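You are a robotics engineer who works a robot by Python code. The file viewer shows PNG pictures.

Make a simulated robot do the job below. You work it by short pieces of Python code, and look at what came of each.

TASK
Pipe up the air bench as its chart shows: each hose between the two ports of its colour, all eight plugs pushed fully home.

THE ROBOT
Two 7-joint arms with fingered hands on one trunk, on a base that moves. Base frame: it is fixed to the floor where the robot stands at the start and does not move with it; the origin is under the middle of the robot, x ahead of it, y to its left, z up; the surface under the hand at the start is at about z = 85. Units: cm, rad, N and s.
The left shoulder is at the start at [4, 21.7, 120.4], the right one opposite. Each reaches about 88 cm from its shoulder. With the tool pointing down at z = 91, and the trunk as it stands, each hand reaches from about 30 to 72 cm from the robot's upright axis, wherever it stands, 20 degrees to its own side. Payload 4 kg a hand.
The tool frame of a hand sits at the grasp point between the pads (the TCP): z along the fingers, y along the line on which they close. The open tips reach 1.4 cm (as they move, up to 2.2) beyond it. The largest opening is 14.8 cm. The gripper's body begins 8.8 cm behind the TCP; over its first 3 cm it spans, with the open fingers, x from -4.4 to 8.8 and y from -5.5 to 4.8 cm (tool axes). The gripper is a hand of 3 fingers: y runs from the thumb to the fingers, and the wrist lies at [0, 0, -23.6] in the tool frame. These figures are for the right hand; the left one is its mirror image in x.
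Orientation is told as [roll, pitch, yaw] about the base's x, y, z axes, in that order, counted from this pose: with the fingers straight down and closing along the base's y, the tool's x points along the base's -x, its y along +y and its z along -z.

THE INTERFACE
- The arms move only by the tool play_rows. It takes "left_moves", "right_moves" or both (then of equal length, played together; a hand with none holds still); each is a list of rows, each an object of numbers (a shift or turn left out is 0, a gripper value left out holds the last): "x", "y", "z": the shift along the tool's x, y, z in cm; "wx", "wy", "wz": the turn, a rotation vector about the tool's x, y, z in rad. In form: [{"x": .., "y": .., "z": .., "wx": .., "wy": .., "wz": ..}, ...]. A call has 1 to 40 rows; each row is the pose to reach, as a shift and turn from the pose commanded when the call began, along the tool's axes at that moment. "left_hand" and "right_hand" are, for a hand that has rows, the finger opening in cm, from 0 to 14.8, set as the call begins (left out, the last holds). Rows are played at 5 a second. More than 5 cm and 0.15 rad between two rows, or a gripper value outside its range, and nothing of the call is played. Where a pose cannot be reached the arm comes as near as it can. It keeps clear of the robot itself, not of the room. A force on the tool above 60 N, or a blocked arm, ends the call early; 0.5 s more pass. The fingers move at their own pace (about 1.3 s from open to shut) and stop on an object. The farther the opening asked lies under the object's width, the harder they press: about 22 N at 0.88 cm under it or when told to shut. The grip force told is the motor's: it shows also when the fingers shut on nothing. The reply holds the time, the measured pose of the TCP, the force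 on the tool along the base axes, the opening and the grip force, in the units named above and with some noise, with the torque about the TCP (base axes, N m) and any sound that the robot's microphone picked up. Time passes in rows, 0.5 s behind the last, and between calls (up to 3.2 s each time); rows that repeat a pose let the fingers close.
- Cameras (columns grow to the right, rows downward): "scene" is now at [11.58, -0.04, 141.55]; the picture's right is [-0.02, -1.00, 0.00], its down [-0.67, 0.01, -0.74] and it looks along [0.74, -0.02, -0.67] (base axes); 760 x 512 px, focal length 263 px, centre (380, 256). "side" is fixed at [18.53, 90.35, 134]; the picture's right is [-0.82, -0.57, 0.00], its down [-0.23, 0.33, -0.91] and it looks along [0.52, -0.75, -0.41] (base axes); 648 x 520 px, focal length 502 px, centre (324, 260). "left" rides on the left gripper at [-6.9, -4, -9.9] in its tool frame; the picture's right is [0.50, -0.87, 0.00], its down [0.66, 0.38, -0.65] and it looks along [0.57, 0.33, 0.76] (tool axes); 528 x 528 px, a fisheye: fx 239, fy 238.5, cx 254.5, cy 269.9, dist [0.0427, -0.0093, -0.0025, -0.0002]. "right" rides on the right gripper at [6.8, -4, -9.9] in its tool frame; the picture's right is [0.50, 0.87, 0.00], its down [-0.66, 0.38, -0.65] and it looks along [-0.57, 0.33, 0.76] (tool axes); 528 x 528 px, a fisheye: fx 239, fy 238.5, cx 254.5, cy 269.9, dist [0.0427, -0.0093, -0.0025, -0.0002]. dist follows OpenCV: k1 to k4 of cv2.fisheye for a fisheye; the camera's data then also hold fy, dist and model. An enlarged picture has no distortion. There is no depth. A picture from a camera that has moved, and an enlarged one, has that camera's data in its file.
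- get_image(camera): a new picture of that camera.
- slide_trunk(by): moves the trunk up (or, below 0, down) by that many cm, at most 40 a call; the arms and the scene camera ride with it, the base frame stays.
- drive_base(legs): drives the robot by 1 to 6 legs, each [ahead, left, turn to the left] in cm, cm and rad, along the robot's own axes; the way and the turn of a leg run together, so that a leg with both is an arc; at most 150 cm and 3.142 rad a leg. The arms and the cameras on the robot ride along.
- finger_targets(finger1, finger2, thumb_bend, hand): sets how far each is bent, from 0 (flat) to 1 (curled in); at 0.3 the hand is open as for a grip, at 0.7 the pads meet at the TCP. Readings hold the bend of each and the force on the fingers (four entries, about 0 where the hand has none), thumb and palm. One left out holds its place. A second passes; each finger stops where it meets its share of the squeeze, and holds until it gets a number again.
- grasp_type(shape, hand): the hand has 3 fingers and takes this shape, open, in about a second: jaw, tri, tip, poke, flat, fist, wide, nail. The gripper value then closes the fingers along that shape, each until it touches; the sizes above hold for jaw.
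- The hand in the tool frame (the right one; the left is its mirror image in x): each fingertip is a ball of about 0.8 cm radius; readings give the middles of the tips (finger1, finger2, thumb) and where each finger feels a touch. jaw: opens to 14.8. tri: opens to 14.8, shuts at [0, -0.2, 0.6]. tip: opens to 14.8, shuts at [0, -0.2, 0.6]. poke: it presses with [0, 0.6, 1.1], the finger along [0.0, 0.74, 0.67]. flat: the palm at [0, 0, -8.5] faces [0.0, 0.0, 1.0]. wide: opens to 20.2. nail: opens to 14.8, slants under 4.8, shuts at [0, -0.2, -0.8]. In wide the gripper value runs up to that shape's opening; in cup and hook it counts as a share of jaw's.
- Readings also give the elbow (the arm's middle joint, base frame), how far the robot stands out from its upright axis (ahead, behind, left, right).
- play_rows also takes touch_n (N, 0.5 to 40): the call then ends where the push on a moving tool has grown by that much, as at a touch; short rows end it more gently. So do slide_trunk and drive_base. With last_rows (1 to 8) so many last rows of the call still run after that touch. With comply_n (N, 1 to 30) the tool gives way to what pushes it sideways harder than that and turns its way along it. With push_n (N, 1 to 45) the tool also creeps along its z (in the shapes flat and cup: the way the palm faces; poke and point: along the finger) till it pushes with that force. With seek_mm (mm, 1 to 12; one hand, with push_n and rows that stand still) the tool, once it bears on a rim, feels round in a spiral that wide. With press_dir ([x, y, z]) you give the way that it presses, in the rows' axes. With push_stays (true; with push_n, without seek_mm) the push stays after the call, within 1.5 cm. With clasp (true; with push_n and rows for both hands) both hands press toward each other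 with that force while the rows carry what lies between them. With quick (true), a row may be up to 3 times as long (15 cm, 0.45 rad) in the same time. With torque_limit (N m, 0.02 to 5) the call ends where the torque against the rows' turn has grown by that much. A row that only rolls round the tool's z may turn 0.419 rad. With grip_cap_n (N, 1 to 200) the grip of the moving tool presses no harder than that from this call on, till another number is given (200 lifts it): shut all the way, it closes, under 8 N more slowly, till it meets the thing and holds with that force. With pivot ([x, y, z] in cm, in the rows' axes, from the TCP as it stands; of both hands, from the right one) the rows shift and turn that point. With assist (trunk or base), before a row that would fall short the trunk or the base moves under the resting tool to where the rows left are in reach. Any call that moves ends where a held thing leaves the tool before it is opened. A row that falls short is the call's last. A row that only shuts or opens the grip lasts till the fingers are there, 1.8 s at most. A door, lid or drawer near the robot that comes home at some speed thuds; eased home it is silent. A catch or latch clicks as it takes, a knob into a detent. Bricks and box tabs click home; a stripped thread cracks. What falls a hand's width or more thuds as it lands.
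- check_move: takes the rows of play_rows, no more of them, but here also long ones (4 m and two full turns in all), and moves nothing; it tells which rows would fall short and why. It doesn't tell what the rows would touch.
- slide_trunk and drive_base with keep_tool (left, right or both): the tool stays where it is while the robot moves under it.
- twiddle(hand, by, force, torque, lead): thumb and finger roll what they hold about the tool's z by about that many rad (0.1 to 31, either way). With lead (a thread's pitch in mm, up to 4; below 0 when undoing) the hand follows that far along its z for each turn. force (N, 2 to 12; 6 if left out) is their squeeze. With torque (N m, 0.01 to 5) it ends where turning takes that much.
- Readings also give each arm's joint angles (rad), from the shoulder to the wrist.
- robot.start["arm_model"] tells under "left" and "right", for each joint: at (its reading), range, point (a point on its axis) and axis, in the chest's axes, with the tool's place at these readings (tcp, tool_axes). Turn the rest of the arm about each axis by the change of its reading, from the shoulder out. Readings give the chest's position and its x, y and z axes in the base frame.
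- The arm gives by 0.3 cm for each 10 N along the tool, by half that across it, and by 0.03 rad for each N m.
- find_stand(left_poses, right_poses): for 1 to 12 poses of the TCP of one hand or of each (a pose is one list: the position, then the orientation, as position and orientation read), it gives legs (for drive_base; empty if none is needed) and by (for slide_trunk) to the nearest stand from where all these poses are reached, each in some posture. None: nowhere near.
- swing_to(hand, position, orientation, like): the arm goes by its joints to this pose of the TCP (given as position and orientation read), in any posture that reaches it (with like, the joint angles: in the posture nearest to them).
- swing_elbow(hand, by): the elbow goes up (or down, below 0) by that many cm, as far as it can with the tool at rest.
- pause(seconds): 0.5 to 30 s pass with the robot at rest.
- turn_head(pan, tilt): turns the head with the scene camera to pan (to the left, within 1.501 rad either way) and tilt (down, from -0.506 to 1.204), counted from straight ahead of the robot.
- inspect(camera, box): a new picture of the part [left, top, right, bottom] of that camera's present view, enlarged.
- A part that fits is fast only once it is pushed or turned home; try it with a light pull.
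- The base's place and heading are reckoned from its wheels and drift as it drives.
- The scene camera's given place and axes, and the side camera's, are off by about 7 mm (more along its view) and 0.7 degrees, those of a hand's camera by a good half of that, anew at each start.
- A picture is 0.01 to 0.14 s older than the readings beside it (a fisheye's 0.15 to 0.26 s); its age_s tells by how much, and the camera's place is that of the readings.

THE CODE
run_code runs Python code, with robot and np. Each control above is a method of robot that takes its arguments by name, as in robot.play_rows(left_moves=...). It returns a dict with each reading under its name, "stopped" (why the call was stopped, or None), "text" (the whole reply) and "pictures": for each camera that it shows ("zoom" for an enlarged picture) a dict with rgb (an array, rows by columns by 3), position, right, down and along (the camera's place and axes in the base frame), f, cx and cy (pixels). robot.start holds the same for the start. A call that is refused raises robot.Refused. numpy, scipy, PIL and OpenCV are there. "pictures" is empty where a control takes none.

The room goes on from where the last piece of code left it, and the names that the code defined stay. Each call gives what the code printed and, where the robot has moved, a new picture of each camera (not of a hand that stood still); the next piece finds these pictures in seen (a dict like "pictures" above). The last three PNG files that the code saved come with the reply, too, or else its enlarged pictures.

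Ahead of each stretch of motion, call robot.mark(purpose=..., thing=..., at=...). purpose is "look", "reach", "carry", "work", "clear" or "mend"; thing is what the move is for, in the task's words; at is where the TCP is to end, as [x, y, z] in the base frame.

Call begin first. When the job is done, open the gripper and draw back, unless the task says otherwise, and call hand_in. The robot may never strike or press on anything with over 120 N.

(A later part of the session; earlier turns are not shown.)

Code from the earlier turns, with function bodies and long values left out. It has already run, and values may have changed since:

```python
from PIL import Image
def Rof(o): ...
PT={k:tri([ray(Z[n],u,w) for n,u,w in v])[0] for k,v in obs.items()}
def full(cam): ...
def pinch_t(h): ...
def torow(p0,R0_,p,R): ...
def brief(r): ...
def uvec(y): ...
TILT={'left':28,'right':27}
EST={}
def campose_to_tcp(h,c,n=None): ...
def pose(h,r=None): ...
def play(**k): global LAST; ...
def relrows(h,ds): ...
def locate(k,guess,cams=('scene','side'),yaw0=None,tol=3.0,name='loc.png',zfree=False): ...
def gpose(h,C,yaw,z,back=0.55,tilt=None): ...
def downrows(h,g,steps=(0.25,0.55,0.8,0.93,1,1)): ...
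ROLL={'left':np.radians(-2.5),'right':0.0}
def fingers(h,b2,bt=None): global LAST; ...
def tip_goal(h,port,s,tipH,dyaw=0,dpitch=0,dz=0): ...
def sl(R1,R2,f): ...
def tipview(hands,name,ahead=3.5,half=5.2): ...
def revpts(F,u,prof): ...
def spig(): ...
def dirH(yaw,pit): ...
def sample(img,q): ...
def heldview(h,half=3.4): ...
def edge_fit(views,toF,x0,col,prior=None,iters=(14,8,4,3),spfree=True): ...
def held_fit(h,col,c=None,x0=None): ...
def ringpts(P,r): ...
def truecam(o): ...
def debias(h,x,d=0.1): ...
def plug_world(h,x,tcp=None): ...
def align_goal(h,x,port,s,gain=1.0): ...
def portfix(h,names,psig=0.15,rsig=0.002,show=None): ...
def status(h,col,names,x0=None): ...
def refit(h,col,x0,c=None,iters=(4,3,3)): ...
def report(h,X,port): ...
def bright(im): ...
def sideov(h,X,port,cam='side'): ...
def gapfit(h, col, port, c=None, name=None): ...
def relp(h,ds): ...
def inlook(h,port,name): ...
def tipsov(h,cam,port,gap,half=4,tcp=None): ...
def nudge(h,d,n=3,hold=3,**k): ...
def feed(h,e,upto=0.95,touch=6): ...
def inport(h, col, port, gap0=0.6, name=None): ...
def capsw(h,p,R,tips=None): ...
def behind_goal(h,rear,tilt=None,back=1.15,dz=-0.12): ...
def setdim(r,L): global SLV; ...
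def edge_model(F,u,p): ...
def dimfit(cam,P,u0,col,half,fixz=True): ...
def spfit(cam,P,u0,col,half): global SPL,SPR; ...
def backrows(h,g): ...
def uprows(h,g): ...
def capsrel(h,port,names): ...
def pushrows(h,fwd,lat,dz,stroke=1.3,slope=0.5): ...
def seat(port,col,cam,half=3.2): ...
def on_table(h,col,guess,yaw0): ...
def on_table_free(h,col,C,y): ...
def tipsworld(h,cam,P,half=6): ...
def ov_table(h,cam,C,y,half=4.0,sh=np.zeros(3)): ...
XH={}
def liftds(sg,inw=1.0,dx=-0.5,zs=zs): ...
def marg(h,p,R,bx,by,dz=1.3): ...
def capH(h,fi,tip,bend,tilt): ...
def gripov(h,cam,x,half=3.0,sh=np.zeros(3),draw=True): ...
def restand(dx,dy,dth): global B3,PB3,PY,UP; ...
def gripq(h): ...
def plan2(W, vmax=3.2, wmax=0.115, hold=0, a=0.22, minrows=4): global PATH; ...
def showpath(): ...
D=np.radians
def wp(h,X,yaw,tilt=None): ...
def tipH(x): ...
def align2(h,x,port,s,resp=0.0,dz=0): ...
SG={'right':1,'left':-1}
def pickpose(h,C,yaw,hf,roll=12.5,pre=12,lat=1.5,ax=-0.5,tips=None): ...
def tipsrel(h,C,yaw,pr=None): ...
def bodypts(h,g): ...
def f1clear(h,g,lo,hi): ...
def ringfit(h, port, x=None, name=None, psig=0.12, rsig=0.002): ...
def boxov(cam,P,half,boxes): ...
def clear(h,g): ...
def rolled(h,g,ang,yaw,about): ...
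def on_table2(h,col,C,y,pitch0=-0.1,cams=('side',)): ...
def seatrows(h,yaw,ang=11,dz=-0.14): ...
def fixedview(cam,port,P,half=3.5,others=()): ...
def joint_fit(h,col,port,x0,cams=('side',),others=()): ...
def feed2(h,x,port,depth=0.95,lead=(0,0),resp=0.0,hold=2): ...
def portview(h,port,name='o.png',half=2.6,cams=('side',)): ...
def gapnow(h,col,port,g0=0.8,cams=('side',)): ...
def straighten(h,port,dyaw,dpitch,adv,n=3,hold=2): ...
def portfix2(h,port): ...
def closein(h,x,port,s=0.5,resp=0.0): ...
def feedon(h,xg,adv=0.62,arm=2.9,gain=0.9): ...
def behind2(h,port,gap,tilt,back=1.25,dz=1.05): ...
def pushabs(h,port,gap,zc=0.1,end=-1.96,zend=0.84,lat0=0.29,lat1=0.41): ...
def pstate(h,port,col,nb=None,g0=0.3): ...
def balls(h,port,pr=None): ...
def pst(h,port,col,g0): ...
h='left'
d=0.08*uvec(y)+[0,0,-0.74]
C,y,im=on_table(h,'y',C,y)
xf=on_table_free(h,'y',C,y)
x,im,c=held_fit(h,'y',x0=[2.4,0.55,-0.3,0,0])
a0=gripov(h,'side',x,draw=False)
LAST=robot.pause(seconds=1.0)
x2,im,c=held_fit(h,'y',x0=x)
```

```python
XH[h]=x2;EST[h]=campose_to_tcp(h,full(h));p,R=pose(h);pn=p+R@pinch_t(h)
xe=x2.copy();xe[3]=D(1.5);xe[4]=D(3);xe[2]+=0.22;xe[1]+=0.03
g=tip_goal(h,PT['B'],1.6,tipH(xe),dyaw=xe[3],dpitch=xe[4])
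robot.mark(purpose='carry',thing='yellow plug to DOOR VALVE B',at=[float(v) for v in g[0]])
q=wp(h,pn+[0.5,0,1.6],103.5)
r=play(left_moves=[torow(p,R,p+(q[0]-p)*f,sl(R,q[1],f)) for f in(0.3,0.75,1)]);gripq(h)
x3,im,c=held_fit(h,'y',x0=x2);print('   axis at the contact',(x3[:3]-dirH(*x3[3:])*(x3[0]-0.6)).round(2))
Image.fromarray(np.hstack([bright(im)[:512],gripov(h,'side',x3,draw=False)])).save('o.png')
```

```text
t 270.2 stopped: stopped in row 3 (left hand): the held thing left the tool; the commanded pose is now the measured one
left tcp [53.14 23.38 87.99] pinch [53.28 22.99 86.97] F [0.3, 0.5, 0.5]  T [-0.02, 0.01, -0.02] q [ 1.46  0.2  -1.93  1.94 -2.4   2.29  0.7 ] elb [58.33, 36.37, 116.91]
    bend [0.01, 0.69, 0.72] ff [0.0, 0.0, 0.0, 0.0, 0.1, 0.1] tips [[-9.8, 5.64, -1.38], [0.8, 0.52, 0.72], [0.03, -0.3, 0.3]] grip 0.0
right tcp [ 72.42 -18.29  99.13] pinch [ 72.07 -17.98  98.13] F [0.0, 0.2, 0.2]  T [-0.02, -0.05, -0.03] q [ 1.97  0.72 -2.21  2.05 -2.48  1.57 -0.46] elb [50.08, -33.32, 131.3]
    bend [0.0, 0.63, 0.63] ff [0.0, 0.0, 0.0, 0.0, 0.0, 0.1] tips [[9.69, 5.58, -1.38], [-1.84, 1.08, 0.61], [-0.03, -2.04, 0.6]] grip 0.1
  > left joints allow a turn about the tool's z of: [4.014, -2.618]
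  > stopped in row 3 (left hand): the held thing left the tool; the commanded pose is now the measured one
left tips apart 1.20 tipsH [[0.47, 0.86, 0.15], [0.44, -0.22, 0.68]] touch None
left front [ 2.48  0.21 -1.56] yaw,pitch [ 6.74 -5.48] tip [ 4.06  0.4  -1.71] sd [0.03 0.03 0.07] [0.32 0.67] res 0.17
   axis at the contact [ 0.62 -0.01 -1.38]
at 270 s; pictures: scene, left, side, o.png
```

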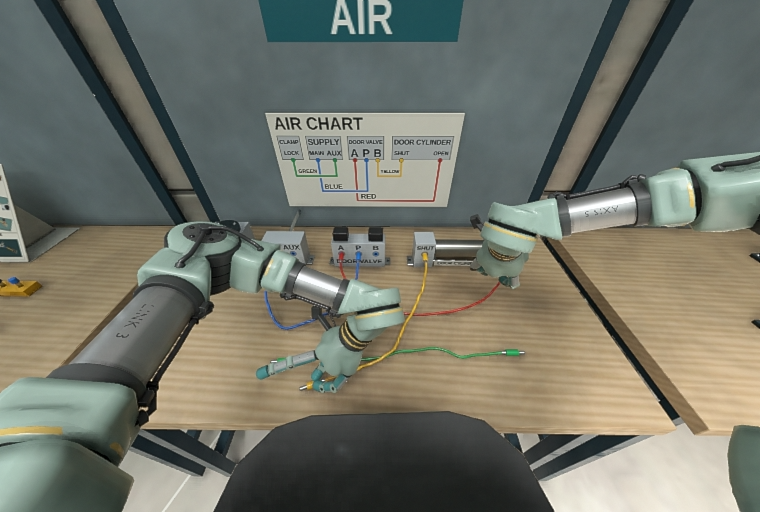

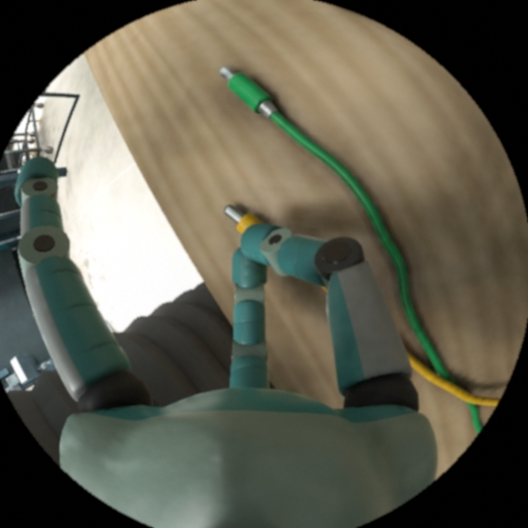

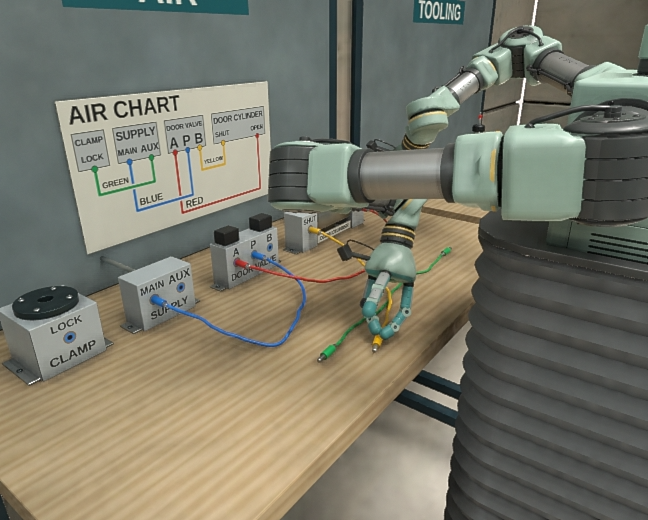

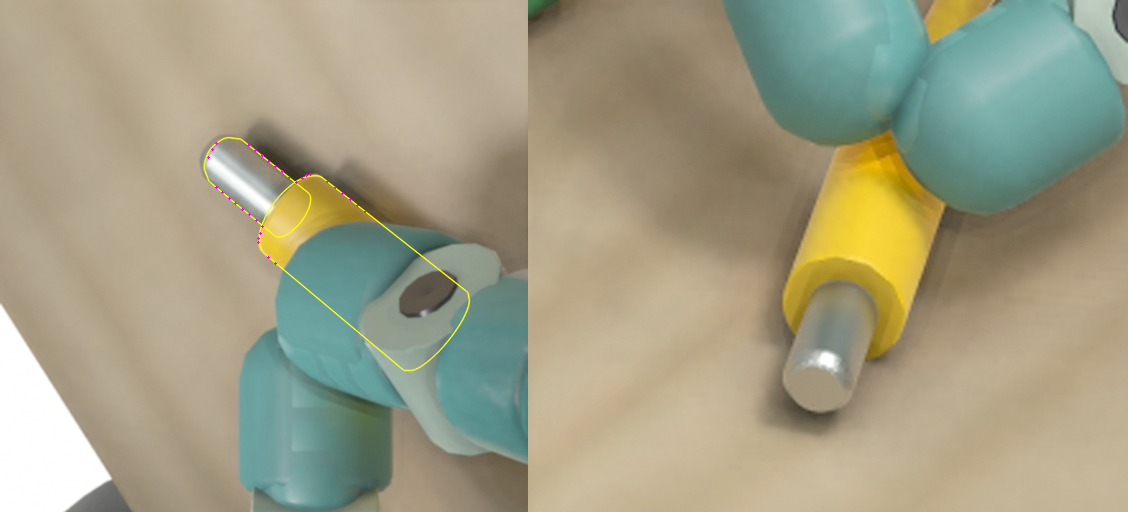

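```python
robot.mark(purpose='mend',thing='yellow hose, left plug',at=[52.9,23.3,87.0])
fingers(h,0.635)
Cg=locate('yL',C,cams=('side',),yaw0=y)
o=on_table2(h,'y',Cg[0]+[0.2,-0.2,0],Cg[1],-0.04,cams=('side',));EST[h]=campose_to_tcp(h,full(h));tipsrel(h,o[0][0],o[0][1])
Image.fromarray(np.hstack([v[3] for v in o]+[ov_table(h,'side',o[0][0],o[0][1])])).save('o.png')
```

```text
t 271.1 stopped: None
left tcp [53.14 23.37 87.99] pinch [53.28 22.98 86.97] F [0.2, 0.8, -0.6] [0.14, -0.06, -0.09] T [0.0, 0.0, -0.02] q [ 1.46  0.2  -1.93  1.94 -2.4   2.29  0.7 ] elb [58.33, 36.37, 116.91]
    bend [0.01, 0.63, 0.63] ff [0.0, 0.0, 0.1, 0.0, 0.1, 0.0] tips [[-9.8, 5.64, -1.38], [1.91, 0.96, 0.57], [0.02, -2.04, 0.59]] grip 0.1
right tcp [ 72.42 -18.29  99.13] pinch [ 72.07 -17.98  98.13] F [-0.2, -0.3, 0.1] [-0.07, -0.11, 0.02] T [0.03, -0.01, 0.0] q [ 1.97  0.72 -2.21  2.05 -2.48  1.57 -0.46] elb [50.08, -33.32, 131.3]
    bend [0.0, 0.63, 0.63] ff [0.1, 0.0, 0.0, 0.1, 0.0, 0.0] tips [[9.69, 5.58, -1.38], [-1.84, 1.08, 0.61], [-0.03, -2.04, 0.6]] grip 0.0
yL [52.79 23.99  1.9  -0.    0.  ] 108.9013870356588 res 0.03859694116688962 ['side']
left centre [53.09 23.73 85.83] yaw,pitch [111.19  -5.3 ] sd [0.32 0.59] 0.11
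left centre [52.75 24.08 85.76] yaw,pitch [108.21  -2.27] sd [0.1  0.26] 0.21
left f2, thumb from sleeve centre (along, to thumb side, up) [[-1.03, -1.97, 0.9], [-1.31, 1.56, 1.07]]
at 271 s; pictures: scene, left, side, loc.png, o.png
```

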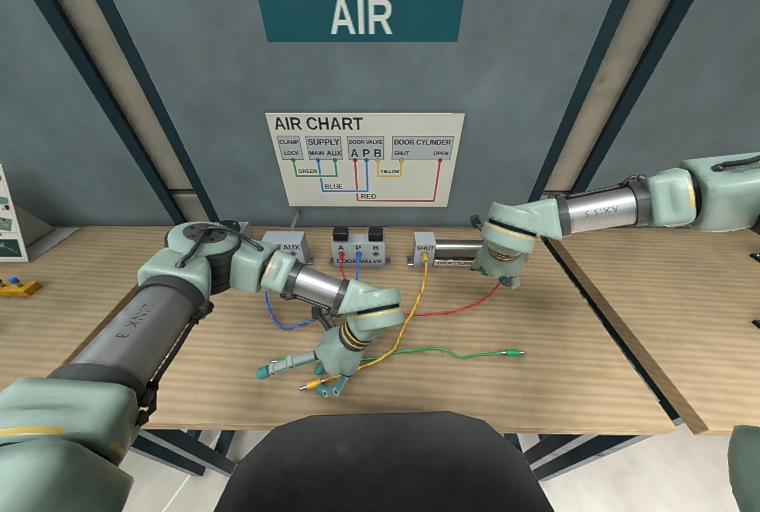

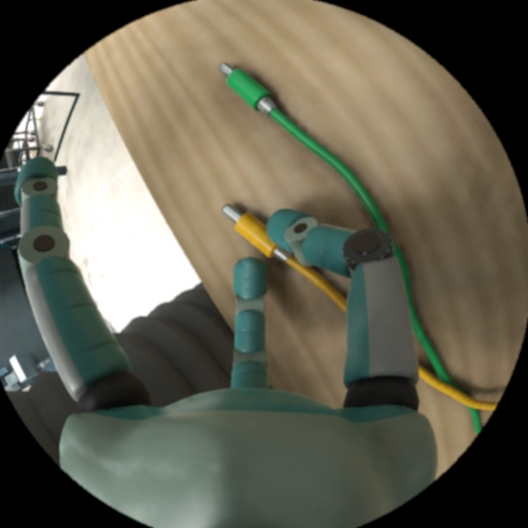

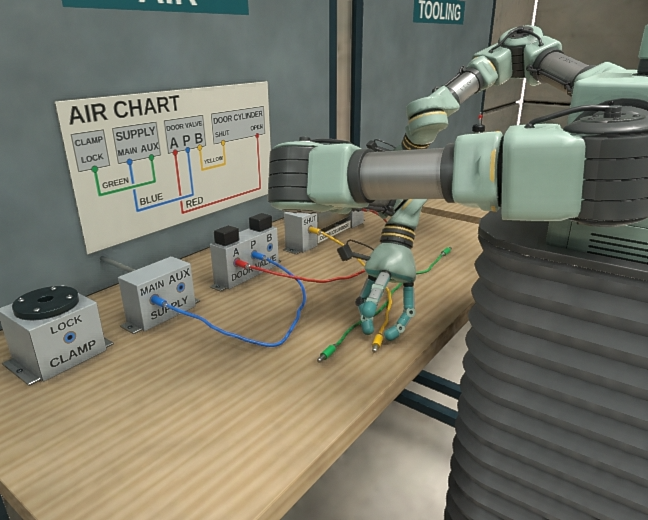

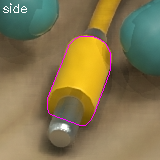

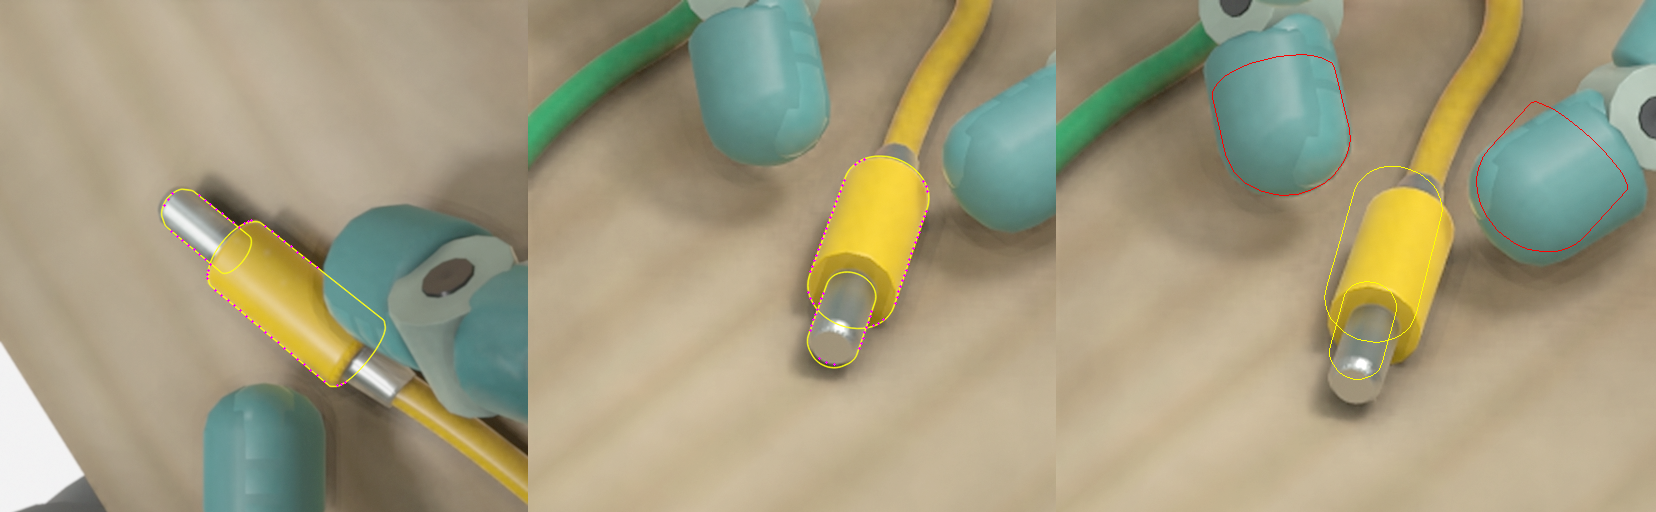

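```python
C=np.array([53.09,23.73,85.71]);y=D(109.3)
g=gpose(h,C,y,85.98,back=0.5);tipsrel(h,C,y,g)
r=play(left_moves=downrows(h,g,(0.35,0.7,0.92,1,1,1)))
o=on_table2(h,'y',C,y,-0.06,cams=());xf=on_table_free(h,'y',C,y);EST[h]=campose_to_tcp(h,full(h));tipsrel(h,np.array([xf[0],xf[1],xf[3]]),xf[2]);print('pinch over axis',(EST[h][0]+EST[h][1]@pinch_t(h))[2]-xf[3],EST[h][0]+EST[h][1]@pinch_t(h))
Image.fromarray(np.hstack([o[0][3],ov_table(h,'side',np.array([xf[0],xf[1],85.71]),xf[2])])).save('o.png')
```

```text
left f2, thumb from sleeve centre (along, to thumb side, up) [[-0.72, -1.78, 0.09], [-0.6, 1.76, 0.28]]
t 272.9 stopped: None
left tcp [53.04 23.92 87.04] pinch [53.22 23.54 86.02] F [0.7, 0.9, 1.5] [-0.27, 0.2, 1.33] T [-0.01, 0.02, 0.03] q [ 1.44  0.22 -1.92  1.91 -2.4   2.28  0.74] elb [58.37, 37.1, 115.87]
    bend [0.01, 0.63, 0.63] ff [0.0, 2.0, 0.1, 0.1, 0.0, 0.0] tips [[-9.8, 5.64, -1.38], [1.75, 1.05, 0.58], [0.02, -2.04, 0.59]] grip 1.3
right tcp [ 72.42 -18.28  99.13] pinch [ 72.07 -17.97  98.13] F [0.3, -0.4, 0.0] [-0.26, -0.08, 0.17] T [0.02, 0.02, 0.01] q [ 1.97  0.72 -2.21  2.05 -2.48  1.57 -0.46] elb [50.08, -33.32, 131.3]
    bend [0.0, 0.63, 0.63] ff [0.1, 0.0, 0.0, 0.1, 0.0, 0.1] tips [[9.69, 5.58, -1.38], [-1.84, 1.08, 0.61], [-0.03, -2.04, 0.6]] grip 0.1
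  > left_touch: [-, [1.87, 0.62, 1.46], -]
  > left joints allow a turn about the tool's z of: [4.014, -2.618]
left centre [53.07 23.95 85.72] yaw,pitch [108.9   -0.81] sd [0.33 0.64] 0.12
left [53.07 23.94  1.89 85.72] [0.02 0.01 0.   0.03] 0.15574916566193575 [60.04 23.76 97.63] 806.2 0.241
left f2, thumb from sleeve centre (along, to thumb side, up) [[-0.63, -1.67, 0.17], [-0.61, 1.87, 0.28]]
pinch over axis 0.2629953648248602 [53.35 23.47 85.98]
at 273 s; pictures: scene, left, side, o.png
```

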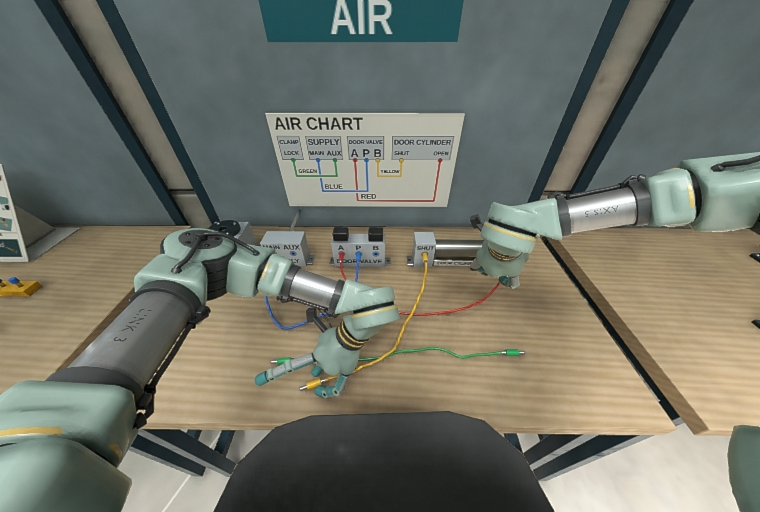

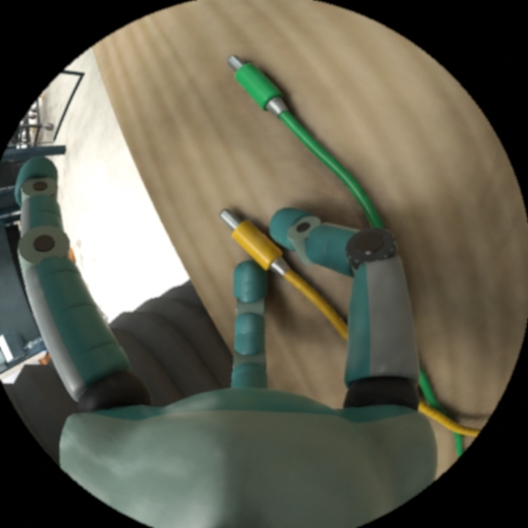

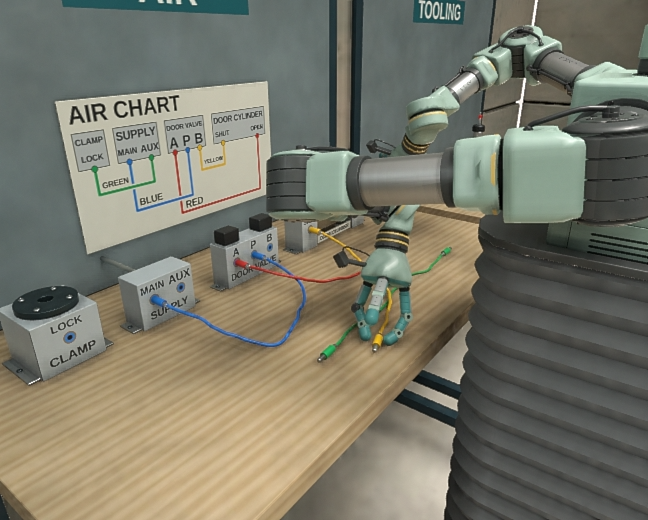

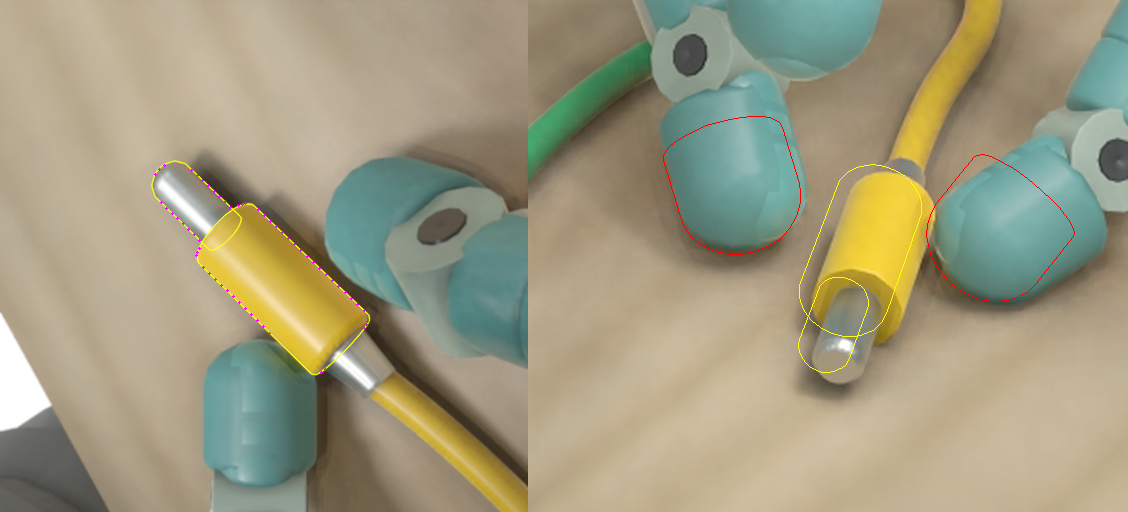

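```python
fingers(h,0.715,0.722);gripq(h)
LAST=robot.pause(seconds=0.5);brief(LAST);gripq(h)
x,im,c=held_fit(h,'y',x0=[2.4,0.55,-0.2,0,-0.05]);XH[h]=x;print('   axis at the contact',(x[:3]-dirH(*x[3:])*(x[0]-0.6)).round(2))
Image.fromarray(np.hstack([bright(im)[:512],gripov(h,'side',x,draw=False)])).save('o.png')
```

```text
t 274.1 stopped: None
left tcp [53.21 23.81 87.04] pinch [53.39 23.43 86.02] F [0.1, -0.5, 4.6] [0.82, -0.38, 3.38] T [-0.02, 0.08, -0.02] q [ 1.44  0.22 -1.92  1.91 -2.4   2.28  0.74] elb [58.37, 37.1, 115.87]
    bend [0.01, 0.62, 0.72] ff [0.1, 12.6, 0.1, 0.0, 8.9, 0.0] tips [[-9.8, 5.64, -1.38], [1.36, 1.55, 1.08], [-0.03, -0.17, 0.09]] grip 10.5
right tcp [ 72.42 -18.28  99.13] pinch [ 72.07 -17.97  98.13] F [0.9, 0.4, -0.1] [-0.1, 0.03, -0.02] T [0.01, 0.04, 0.0] q [ 1.97  0.71 -2.21  2.05 -2.48  1.57 -0.46] elb [50.11, -33.44, 131.27]
    bend [0.0, 0.63, 0.63] ff [0.0, 0.0, 0.1, 0.0, 0.0, 0.0] tips [[9.69, 5.58, -1.38], [-1.84, 1.08, 0.61], [-0.03, -2.04, 0.6]] grip 0.1
  > left_touch: [-, [1.29, 1.01, 1.3], [0.49, -0.09, 1.04]]
left tips apart 2.42 tipsH [[0.7, 2.02, -0.16], [0.42, -0.13, 0.92]] chord 1.38 touchH [[0.66, 1.51, -0.45], [0.63, 0.16, -0.1]] rel [[-0.05, -0.51, -0.28], [0.21, 0.29, -1.02]]
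t 274.6 stopped: None
left tcp [52.99 23.85 87.13] pinch [53.16 23.47 86.11] F [-1.3, -1.0, 3.8] [0.04, -0.34, 3.57] T [0.01, 0.07, 0.04] q [ 1.44  0.22 -1.92  1.91 -2.4   2.28  0.74] elb [58.37, 37.1, 115.87]
    bend [0.01, 0.63, 0.71] ff [0.1, 11.6, 0.0, 0.0, 7.7, 0.1] tips [[-9.8, 5.64, -1.38], [1.33, 1.38, 1.01], [-0.05, -0.16, 0.2]] grip 10.2
right tcp [ 72.41 -18.3   99.14] pinch [ 72.06 -17.99  98.14] F [0.5, 0.2, 0.4] [0.41, 0.04, 0.3] T [-0.03, 0.03, -0.02] q [ 1.97  0.71 -2.21  2.05 -2.48  1.57 -0.46] elb [50.11, -33.44, 131.27]
    bend [0.0, 0.63, 0.63] ff [0.0, 0.0, 0.0, 0.0, 0.1, 0.0] tips [[9.69, 5.58, -1.38], [-1.84, 1.08, 0.61], [-0.03, -2.04, 0.6]] grip 0.1
  > left_touch: [-, [1.36, 0.88, 1.44], [0.49, -0.18, 1.17]]
left tips apart 2.22 tipsH [[0.61, 1.86, -0.14], [0.5, -0.13, 0.84]] chord 1.40 touchH [[0.64, 1.42, -0.63], [0.66, 0.08, -0.23]] rel [[0.02, -0.44, -0.5], [0.17, 0.22, -1.08]]
left front [ 2.44  0.36 -0.35] yaw,pitch [-1.79 -6.19] tip [ 4.03  0.31 -0.52] sd [0.02 0.02 0.04] [0.39 0.57] res 0.11
   axis at the contact [ 0.61  0.41 -0.15]
at 275 s; pictures: scene, left, side, o.png
```

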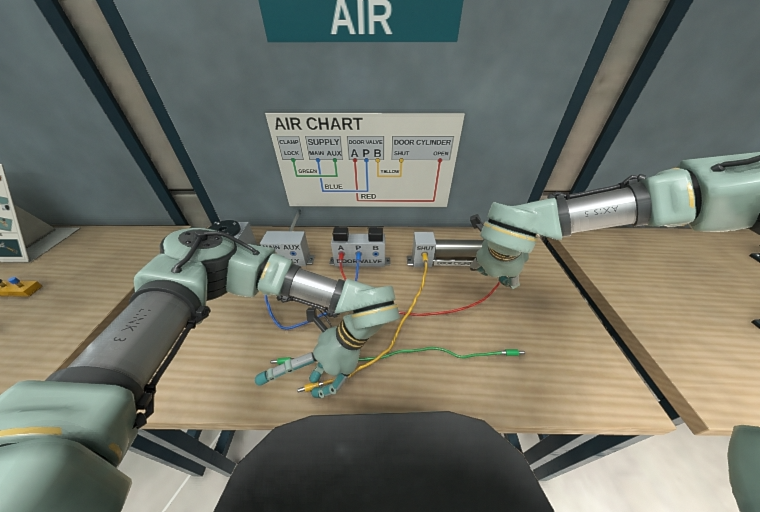

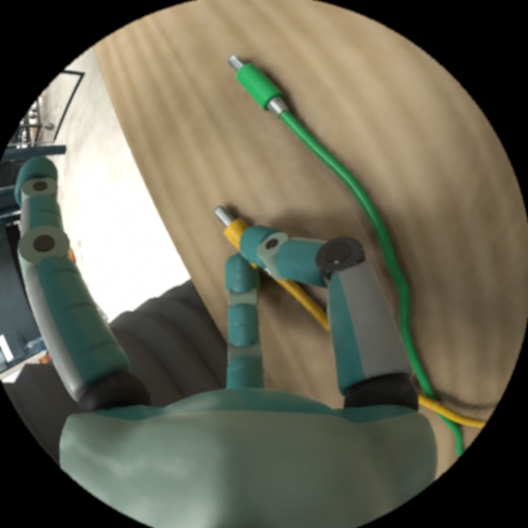

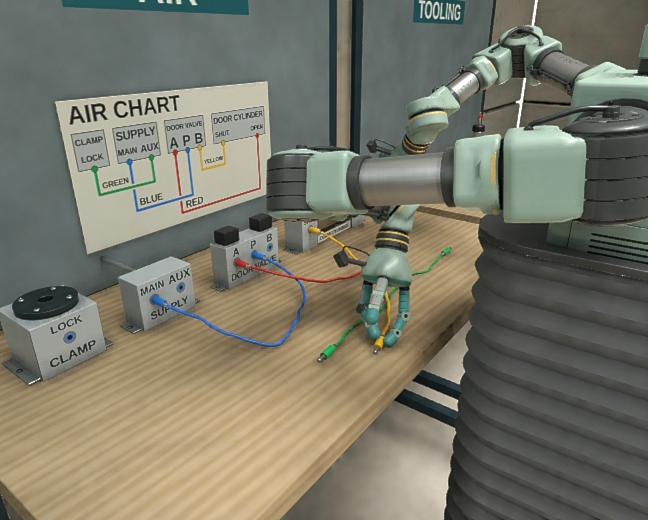

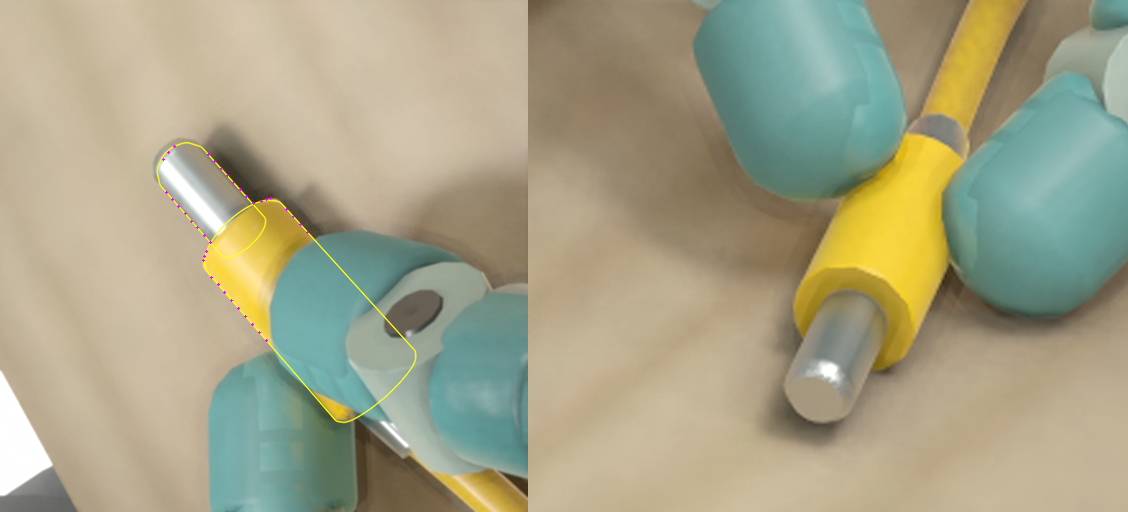

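```python
EST[h]=campose_to_tcp(h,full(h));p,R=pose(h);pn=p+R@pinch_t(h)
robot.mark(purpose='carry',thing='yellow plug to DOOR VALVE B',at=[83.8,10.0,91.8])
r=play(left_moves=relrows(h,[[0,0,0.25],[0.05,0,0.7],[0.2,0,1.25],[0.35,0,1.6]]));gripq(h)
x3,im,c=held_fit(h,'y',x0=x);print('   axis at the contact',(x3[:3]-dirH(*x3[3:])*(x3[0]-0.6)).round(2))
Image.fromarray(np.hstack([bright(im)[:512],gripov(h,'side',x3,draw=False)])).save('o.png')
```

```text
t 276.0 stopped: stopped in row 4 (left hand): the held thing left the tool; the commanded pose is now the measured one
left tcp [53.26 23.93 88.45] pinch [53.44 23.55 87.43] F [0.0, 0.0, -0.3]  T [0.0, 0.02, -0.03] q [ 1.46  0.23 -1.91  1.93 -2.38  2.29  0.73] elb [58.11, 37.4, 116.76]
    bend [0.01, 0.68, 0.7] ff [0.1, 0.0, 0.0, 0.0, 0.0, 0.1] tips [[-9.8, 5.64, -1.38], [0.88, 0.3, 0.88], [-0.03, -0.62, 0.52]] grip 0.1
right tcp [ 72.42 -18.28  99.14] pinch [ 72.07 -17.97  98.14] F [0.4, 0.4, 0.3]  T [-0.02, -0.05, -0.02] q [ 1.97  0.72 -2.21  2.05 -2.48  1.57 -0.46] elb [50.07, -33.23, 131.31]
    bend [0.0, 0.63, 0.63] ff [0.1, 0.0, 0.1, 0.1, 0.0, 0.0] tips [[9.69, 5.58, -1.38], [-1.84, 1.08, 0.61], [-0.03, -2.04, 0.6]] grip 0.0
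  > left joints allow a turn about the tool's z of: [4.014, -2.618]
  > stopped in row 4 (left hand): the held thing left the tool; the commanded pose is now the measured one
left tips apart 1.34 tipsH [[0.42, 0.7, -0.07], [0.48, -0.54, 0.45]] touch None
left front [ 1.77 -0.51 -0.44] yaw,pitch [  1.84 -11.71] tip [ 3.34 -0.46 -0.77] sd [0.05 0.05 0.12] [0.53 0.86] res 0.92
   axis at the contact [ 0.62 -0.54 -0.2 ]
at 276 s; pictures: scene, left, side, o.png
```

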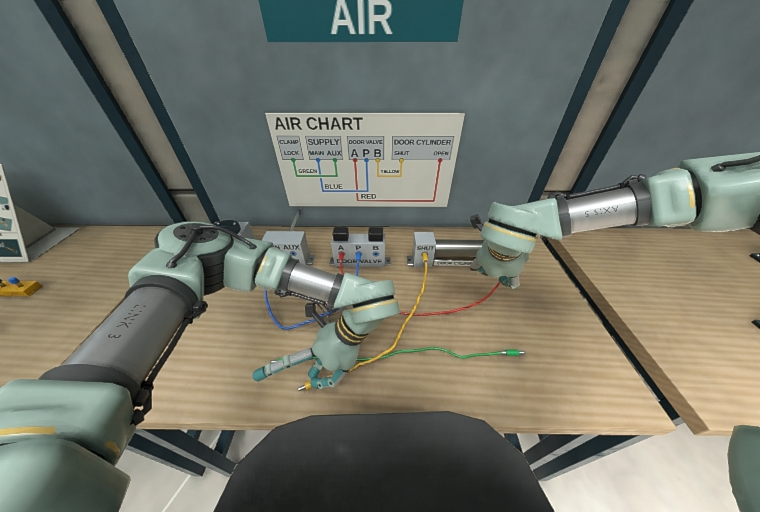

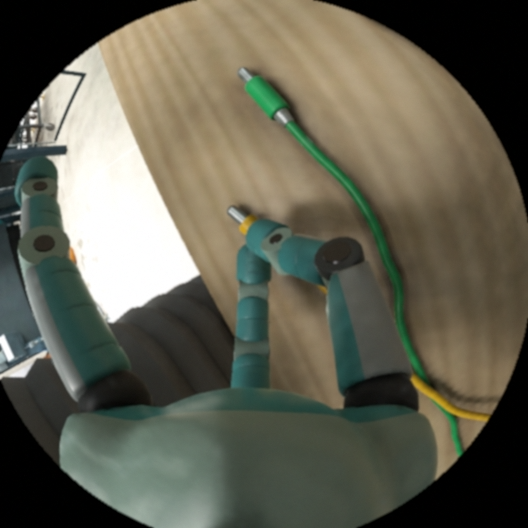

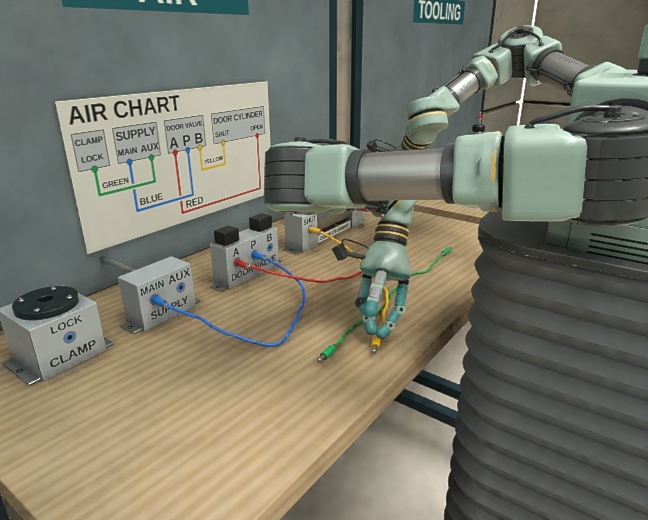

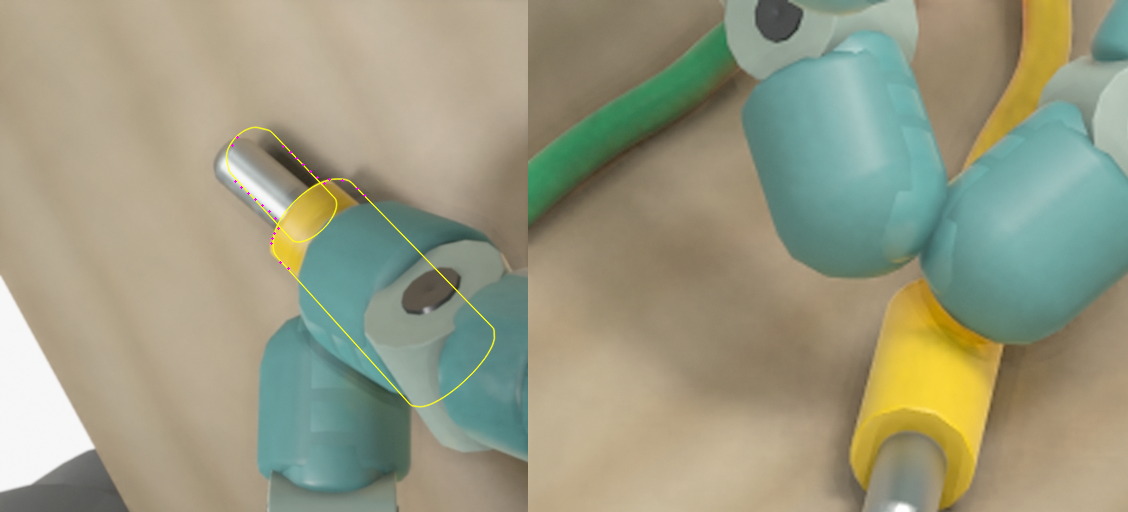

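```python
robot.mark(purpose='mend',thing='yellow hose, left plug',at=[53.0,24.0,87.1])
fingers(h,0.635)
Cg=locate('yL',C,cams=('side',),yaw0=y)
o=on_table2(h,'y',Cg[0]+[0.25,-0.25,0],Cg[1],-0.03,cams=('side',));EST[h]=campose_to_tcp(h,full(h));tipsrel(h,o[0][0],o[0][1])
Image.fromarray(np.hstack([v[3] for v in o]+[ov_table(h,'side',o[0][0],o[0][1])])).save('o.png')
```

```text
t 277.0 stopped: None
left tcp [53.24 23.92 88.44] pinch [53.42 23.54 87.42] F [0.6, -0.2, -0.1] [-0.12, -0.29, 0.25] T [0.0, -0.02, -0.02] q [ 1.46  0.23 -1.91  1.93 -2.38  2.29  0.73] elb [58.13, 37.39, 116.61]
    bend [0.01, 0.62, 0.63] ff [0.0, 0.1, 0.0, 0.0, 0.0, 0.0] tips [[-9.8, 5.64, -1.38], [1.9, 1.08, 0.61], [-0.03, -2.13, 0.55]] grip 0.0
right tcp [ 72.42 -18.28  99.13] pinch [ 72.07 -17.97  98.13] F [0.6, 0.2, -0.5] [-0.07, 0.01, 0.02] T [-0.03, 0.0, 0.0] q [ 1.97  0.72 -2.21  2.05 -2.48  1.57 -0.46] elb [50.07, -33.23, 131.31]
    bend [0.0, 0.63, 0.63] ff [0.1, 0.0, 0.0, 0.0, 0.1, 0.0] tips [[9.69, 5.58, -1.38], [-1.84, 1.08, 0.61], [-0.03, -2.04, 0.6]] grip 0.1
yL [52.88 24.36  1.95 -0.    0.  ] 111.6636945413962 res 0.03136435759395413 ['side']
left centre [53.22 24.4  85.88] yaw,pitch [114.83  -7.11] sd [0.3  0.56] 0.17
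left centre [52.83 24.46 85.76] yaw,pitch [111.42  -2.57] sd [0.1  0.22] 0.32
left f2, thumb from sleeve centre (along, to thumb side, up) [[-0.87, -1.92, 1.25], [-1.21, 1.8, 1.48]]
at 277 s; pictures: scene, left, side, loc.png, o.png
```

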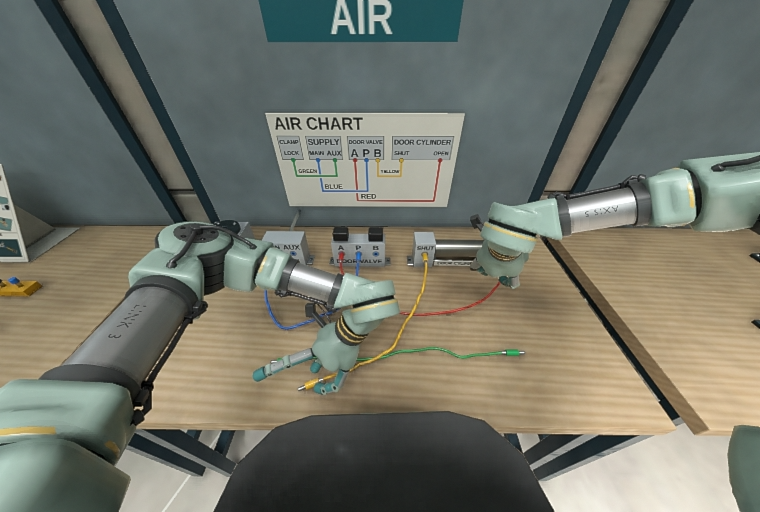

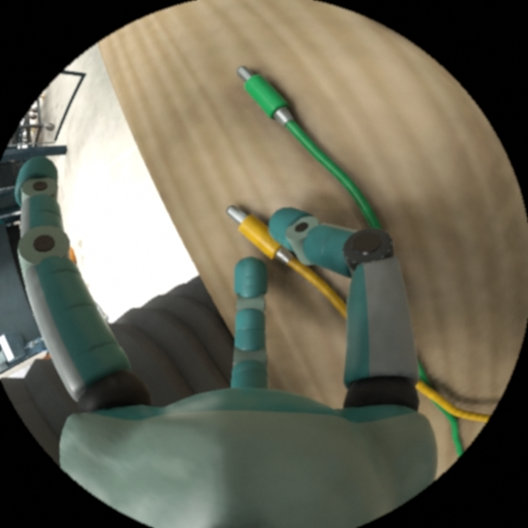

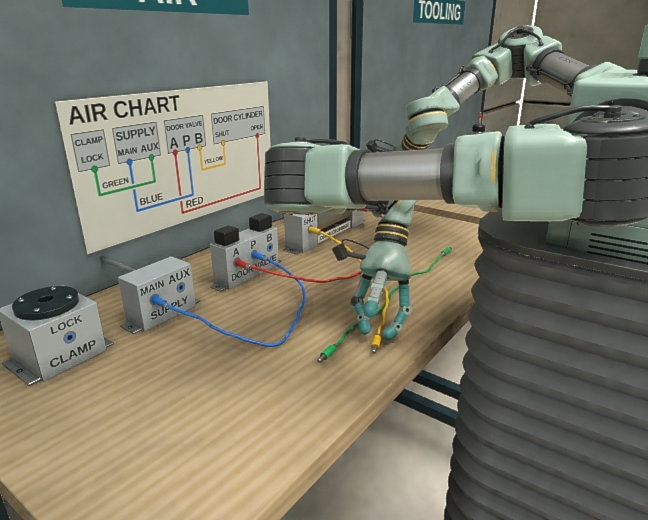

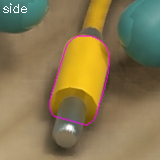

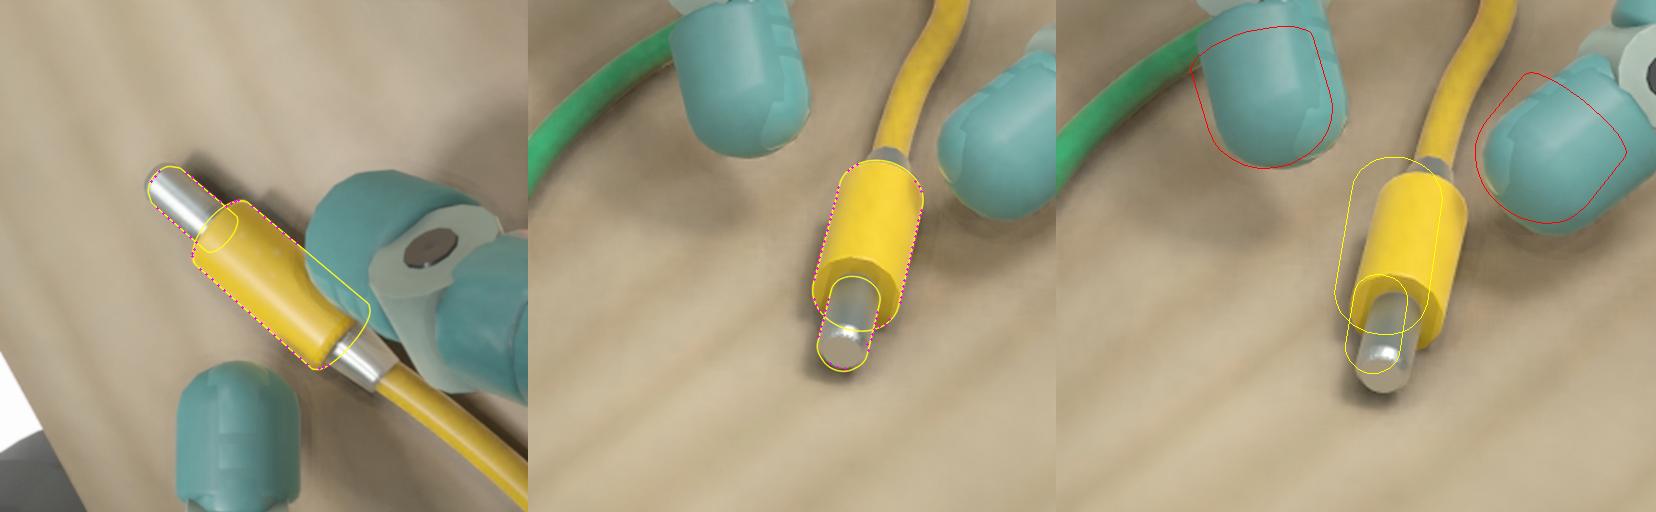

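```python
ROLL['left']=D(-3.0);TILT['left']=36
C=np.array([53.15,24.35,85.71]);y=D(112)
print(marg('left',*gpose('left',C,y,86.1),18.63,10.2))
p0=np.array(LAST['left_position']);R0=Rof(LAST['left_orientation']);zr=(p0+R0@pinch_t(h))[2];ze=(EST[h][0]+EST[h][1]@pinch_t(h))[2];print(zr,ze)
g=gpose(h,C,y,86.09-(zr-ze),back=0.5);tipsrel(h,C,y,g)
r=play(left_moves=downrows(h,g,(0.35,0.7,0.92,1,1,1)))
def onplug(h,col,C,y):
    xf=on_table_free(h,col,C,y);EST[h]=campose_to_tcp(h,full(h));tipsrel(h,np.array([xf[0],xf[1],xf[3]]),xf[2]);pn=EST[h][0]+EST[h][1]@pinch_t(h);print('pinch over axis %.3f'%(pn[2]-xf[3]),pn,'yaw',np.degrees(xf[2]).round(1))
    R=Rof(LAST[h+'_orientation']);t=np.array([[-1.85*SG[h],1.03,0.6],[0,-2.07,0.58]])@R.T;print('nominal tip heights (reading)',(t[:,2]+LAST[h+'_position'][2]).round(3))
    Image.fromarray(np.hstack([ov_table(h,h,np.array([xf[0],xf[1],xf[3]]),xf[2]),ov_table(h,'side',np.array([xf[0],xf[1],85.71]),xf[2])])).save('o.png');return xf
xf=onplug(h,'y',C,y)
```

```text
0.51
87.42005900856284 87.31174872956537
left f2, thumb from sleeve centre (along, to thumb side, up) [[-0.64, -1.88, 0.06], [-0.62, 1.86, 0.34]]
t 278.8 stopped: None
left tcp [53.06 24.02 87.11] pinch [53.28 24.72 86.29] F [0.0, 0.1, 1.3] [0.47, -0.03, 0.64] T [0.0, 0.01, 0.04] q [ 1.43  0.22 -1.93  1.89 -2.39  2.3   0.77] elb [58.29, 37.13, 115.66]
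    bend [0.01, 0.63, 0.63] ff [0.0, 1.1, 0.0, 0.0, 0.0, 0.0] tips [[-9.8, 5.64, -1.38], [1.85, 1.08, 0.67], [-0.03, -2.13, 0.55]] grip 0.5
right tcp [ 72.42 -18.28  99.13] pinch [ 71.85 -19.21  98.94] F [0.4, 0.1, -0.1] [0.06, 0.14, 0.35] T [-0.03, 0.02, 0.0] q [ 1.97  0.72 -2.21  2.05 -2.48  1.57 -0.46] elb [50.07, -33.23, 131.31]
    bend [0.0, 0.63, 0.63] ff [0.0, 0.0, 0.1, 0.0, 0.1, 0.1] tips [[9.69, 5.58, -1.38], [-1.84, 1.08, 0.61], [-0.03, -2.04, 0.6]] grip 0.0
  > left_touch: [-, [1.99, 0.64, 1.41], -]
  > left joints allow a turn about the tool's z of: [4.014, -2.618]
left [53.28 24.34  1.94 85.71] [0.02 0.01 0.   0.03] 0.17914236263360467 [60.01 24.01 97.69] 806.9 0.246
left f2, thumb from sleeve centre (along, to thumb side, up) [[-0.69, -1.94, 0.03], [-0.7, 1.77, 0.35]]
pinch over axis 0.273 [53.41 23.75 85.99] yaw 111.3
nominal tip heights (reading) [85.08 87.36]
at 279 s; pictures: scene, left, side, o.png
```

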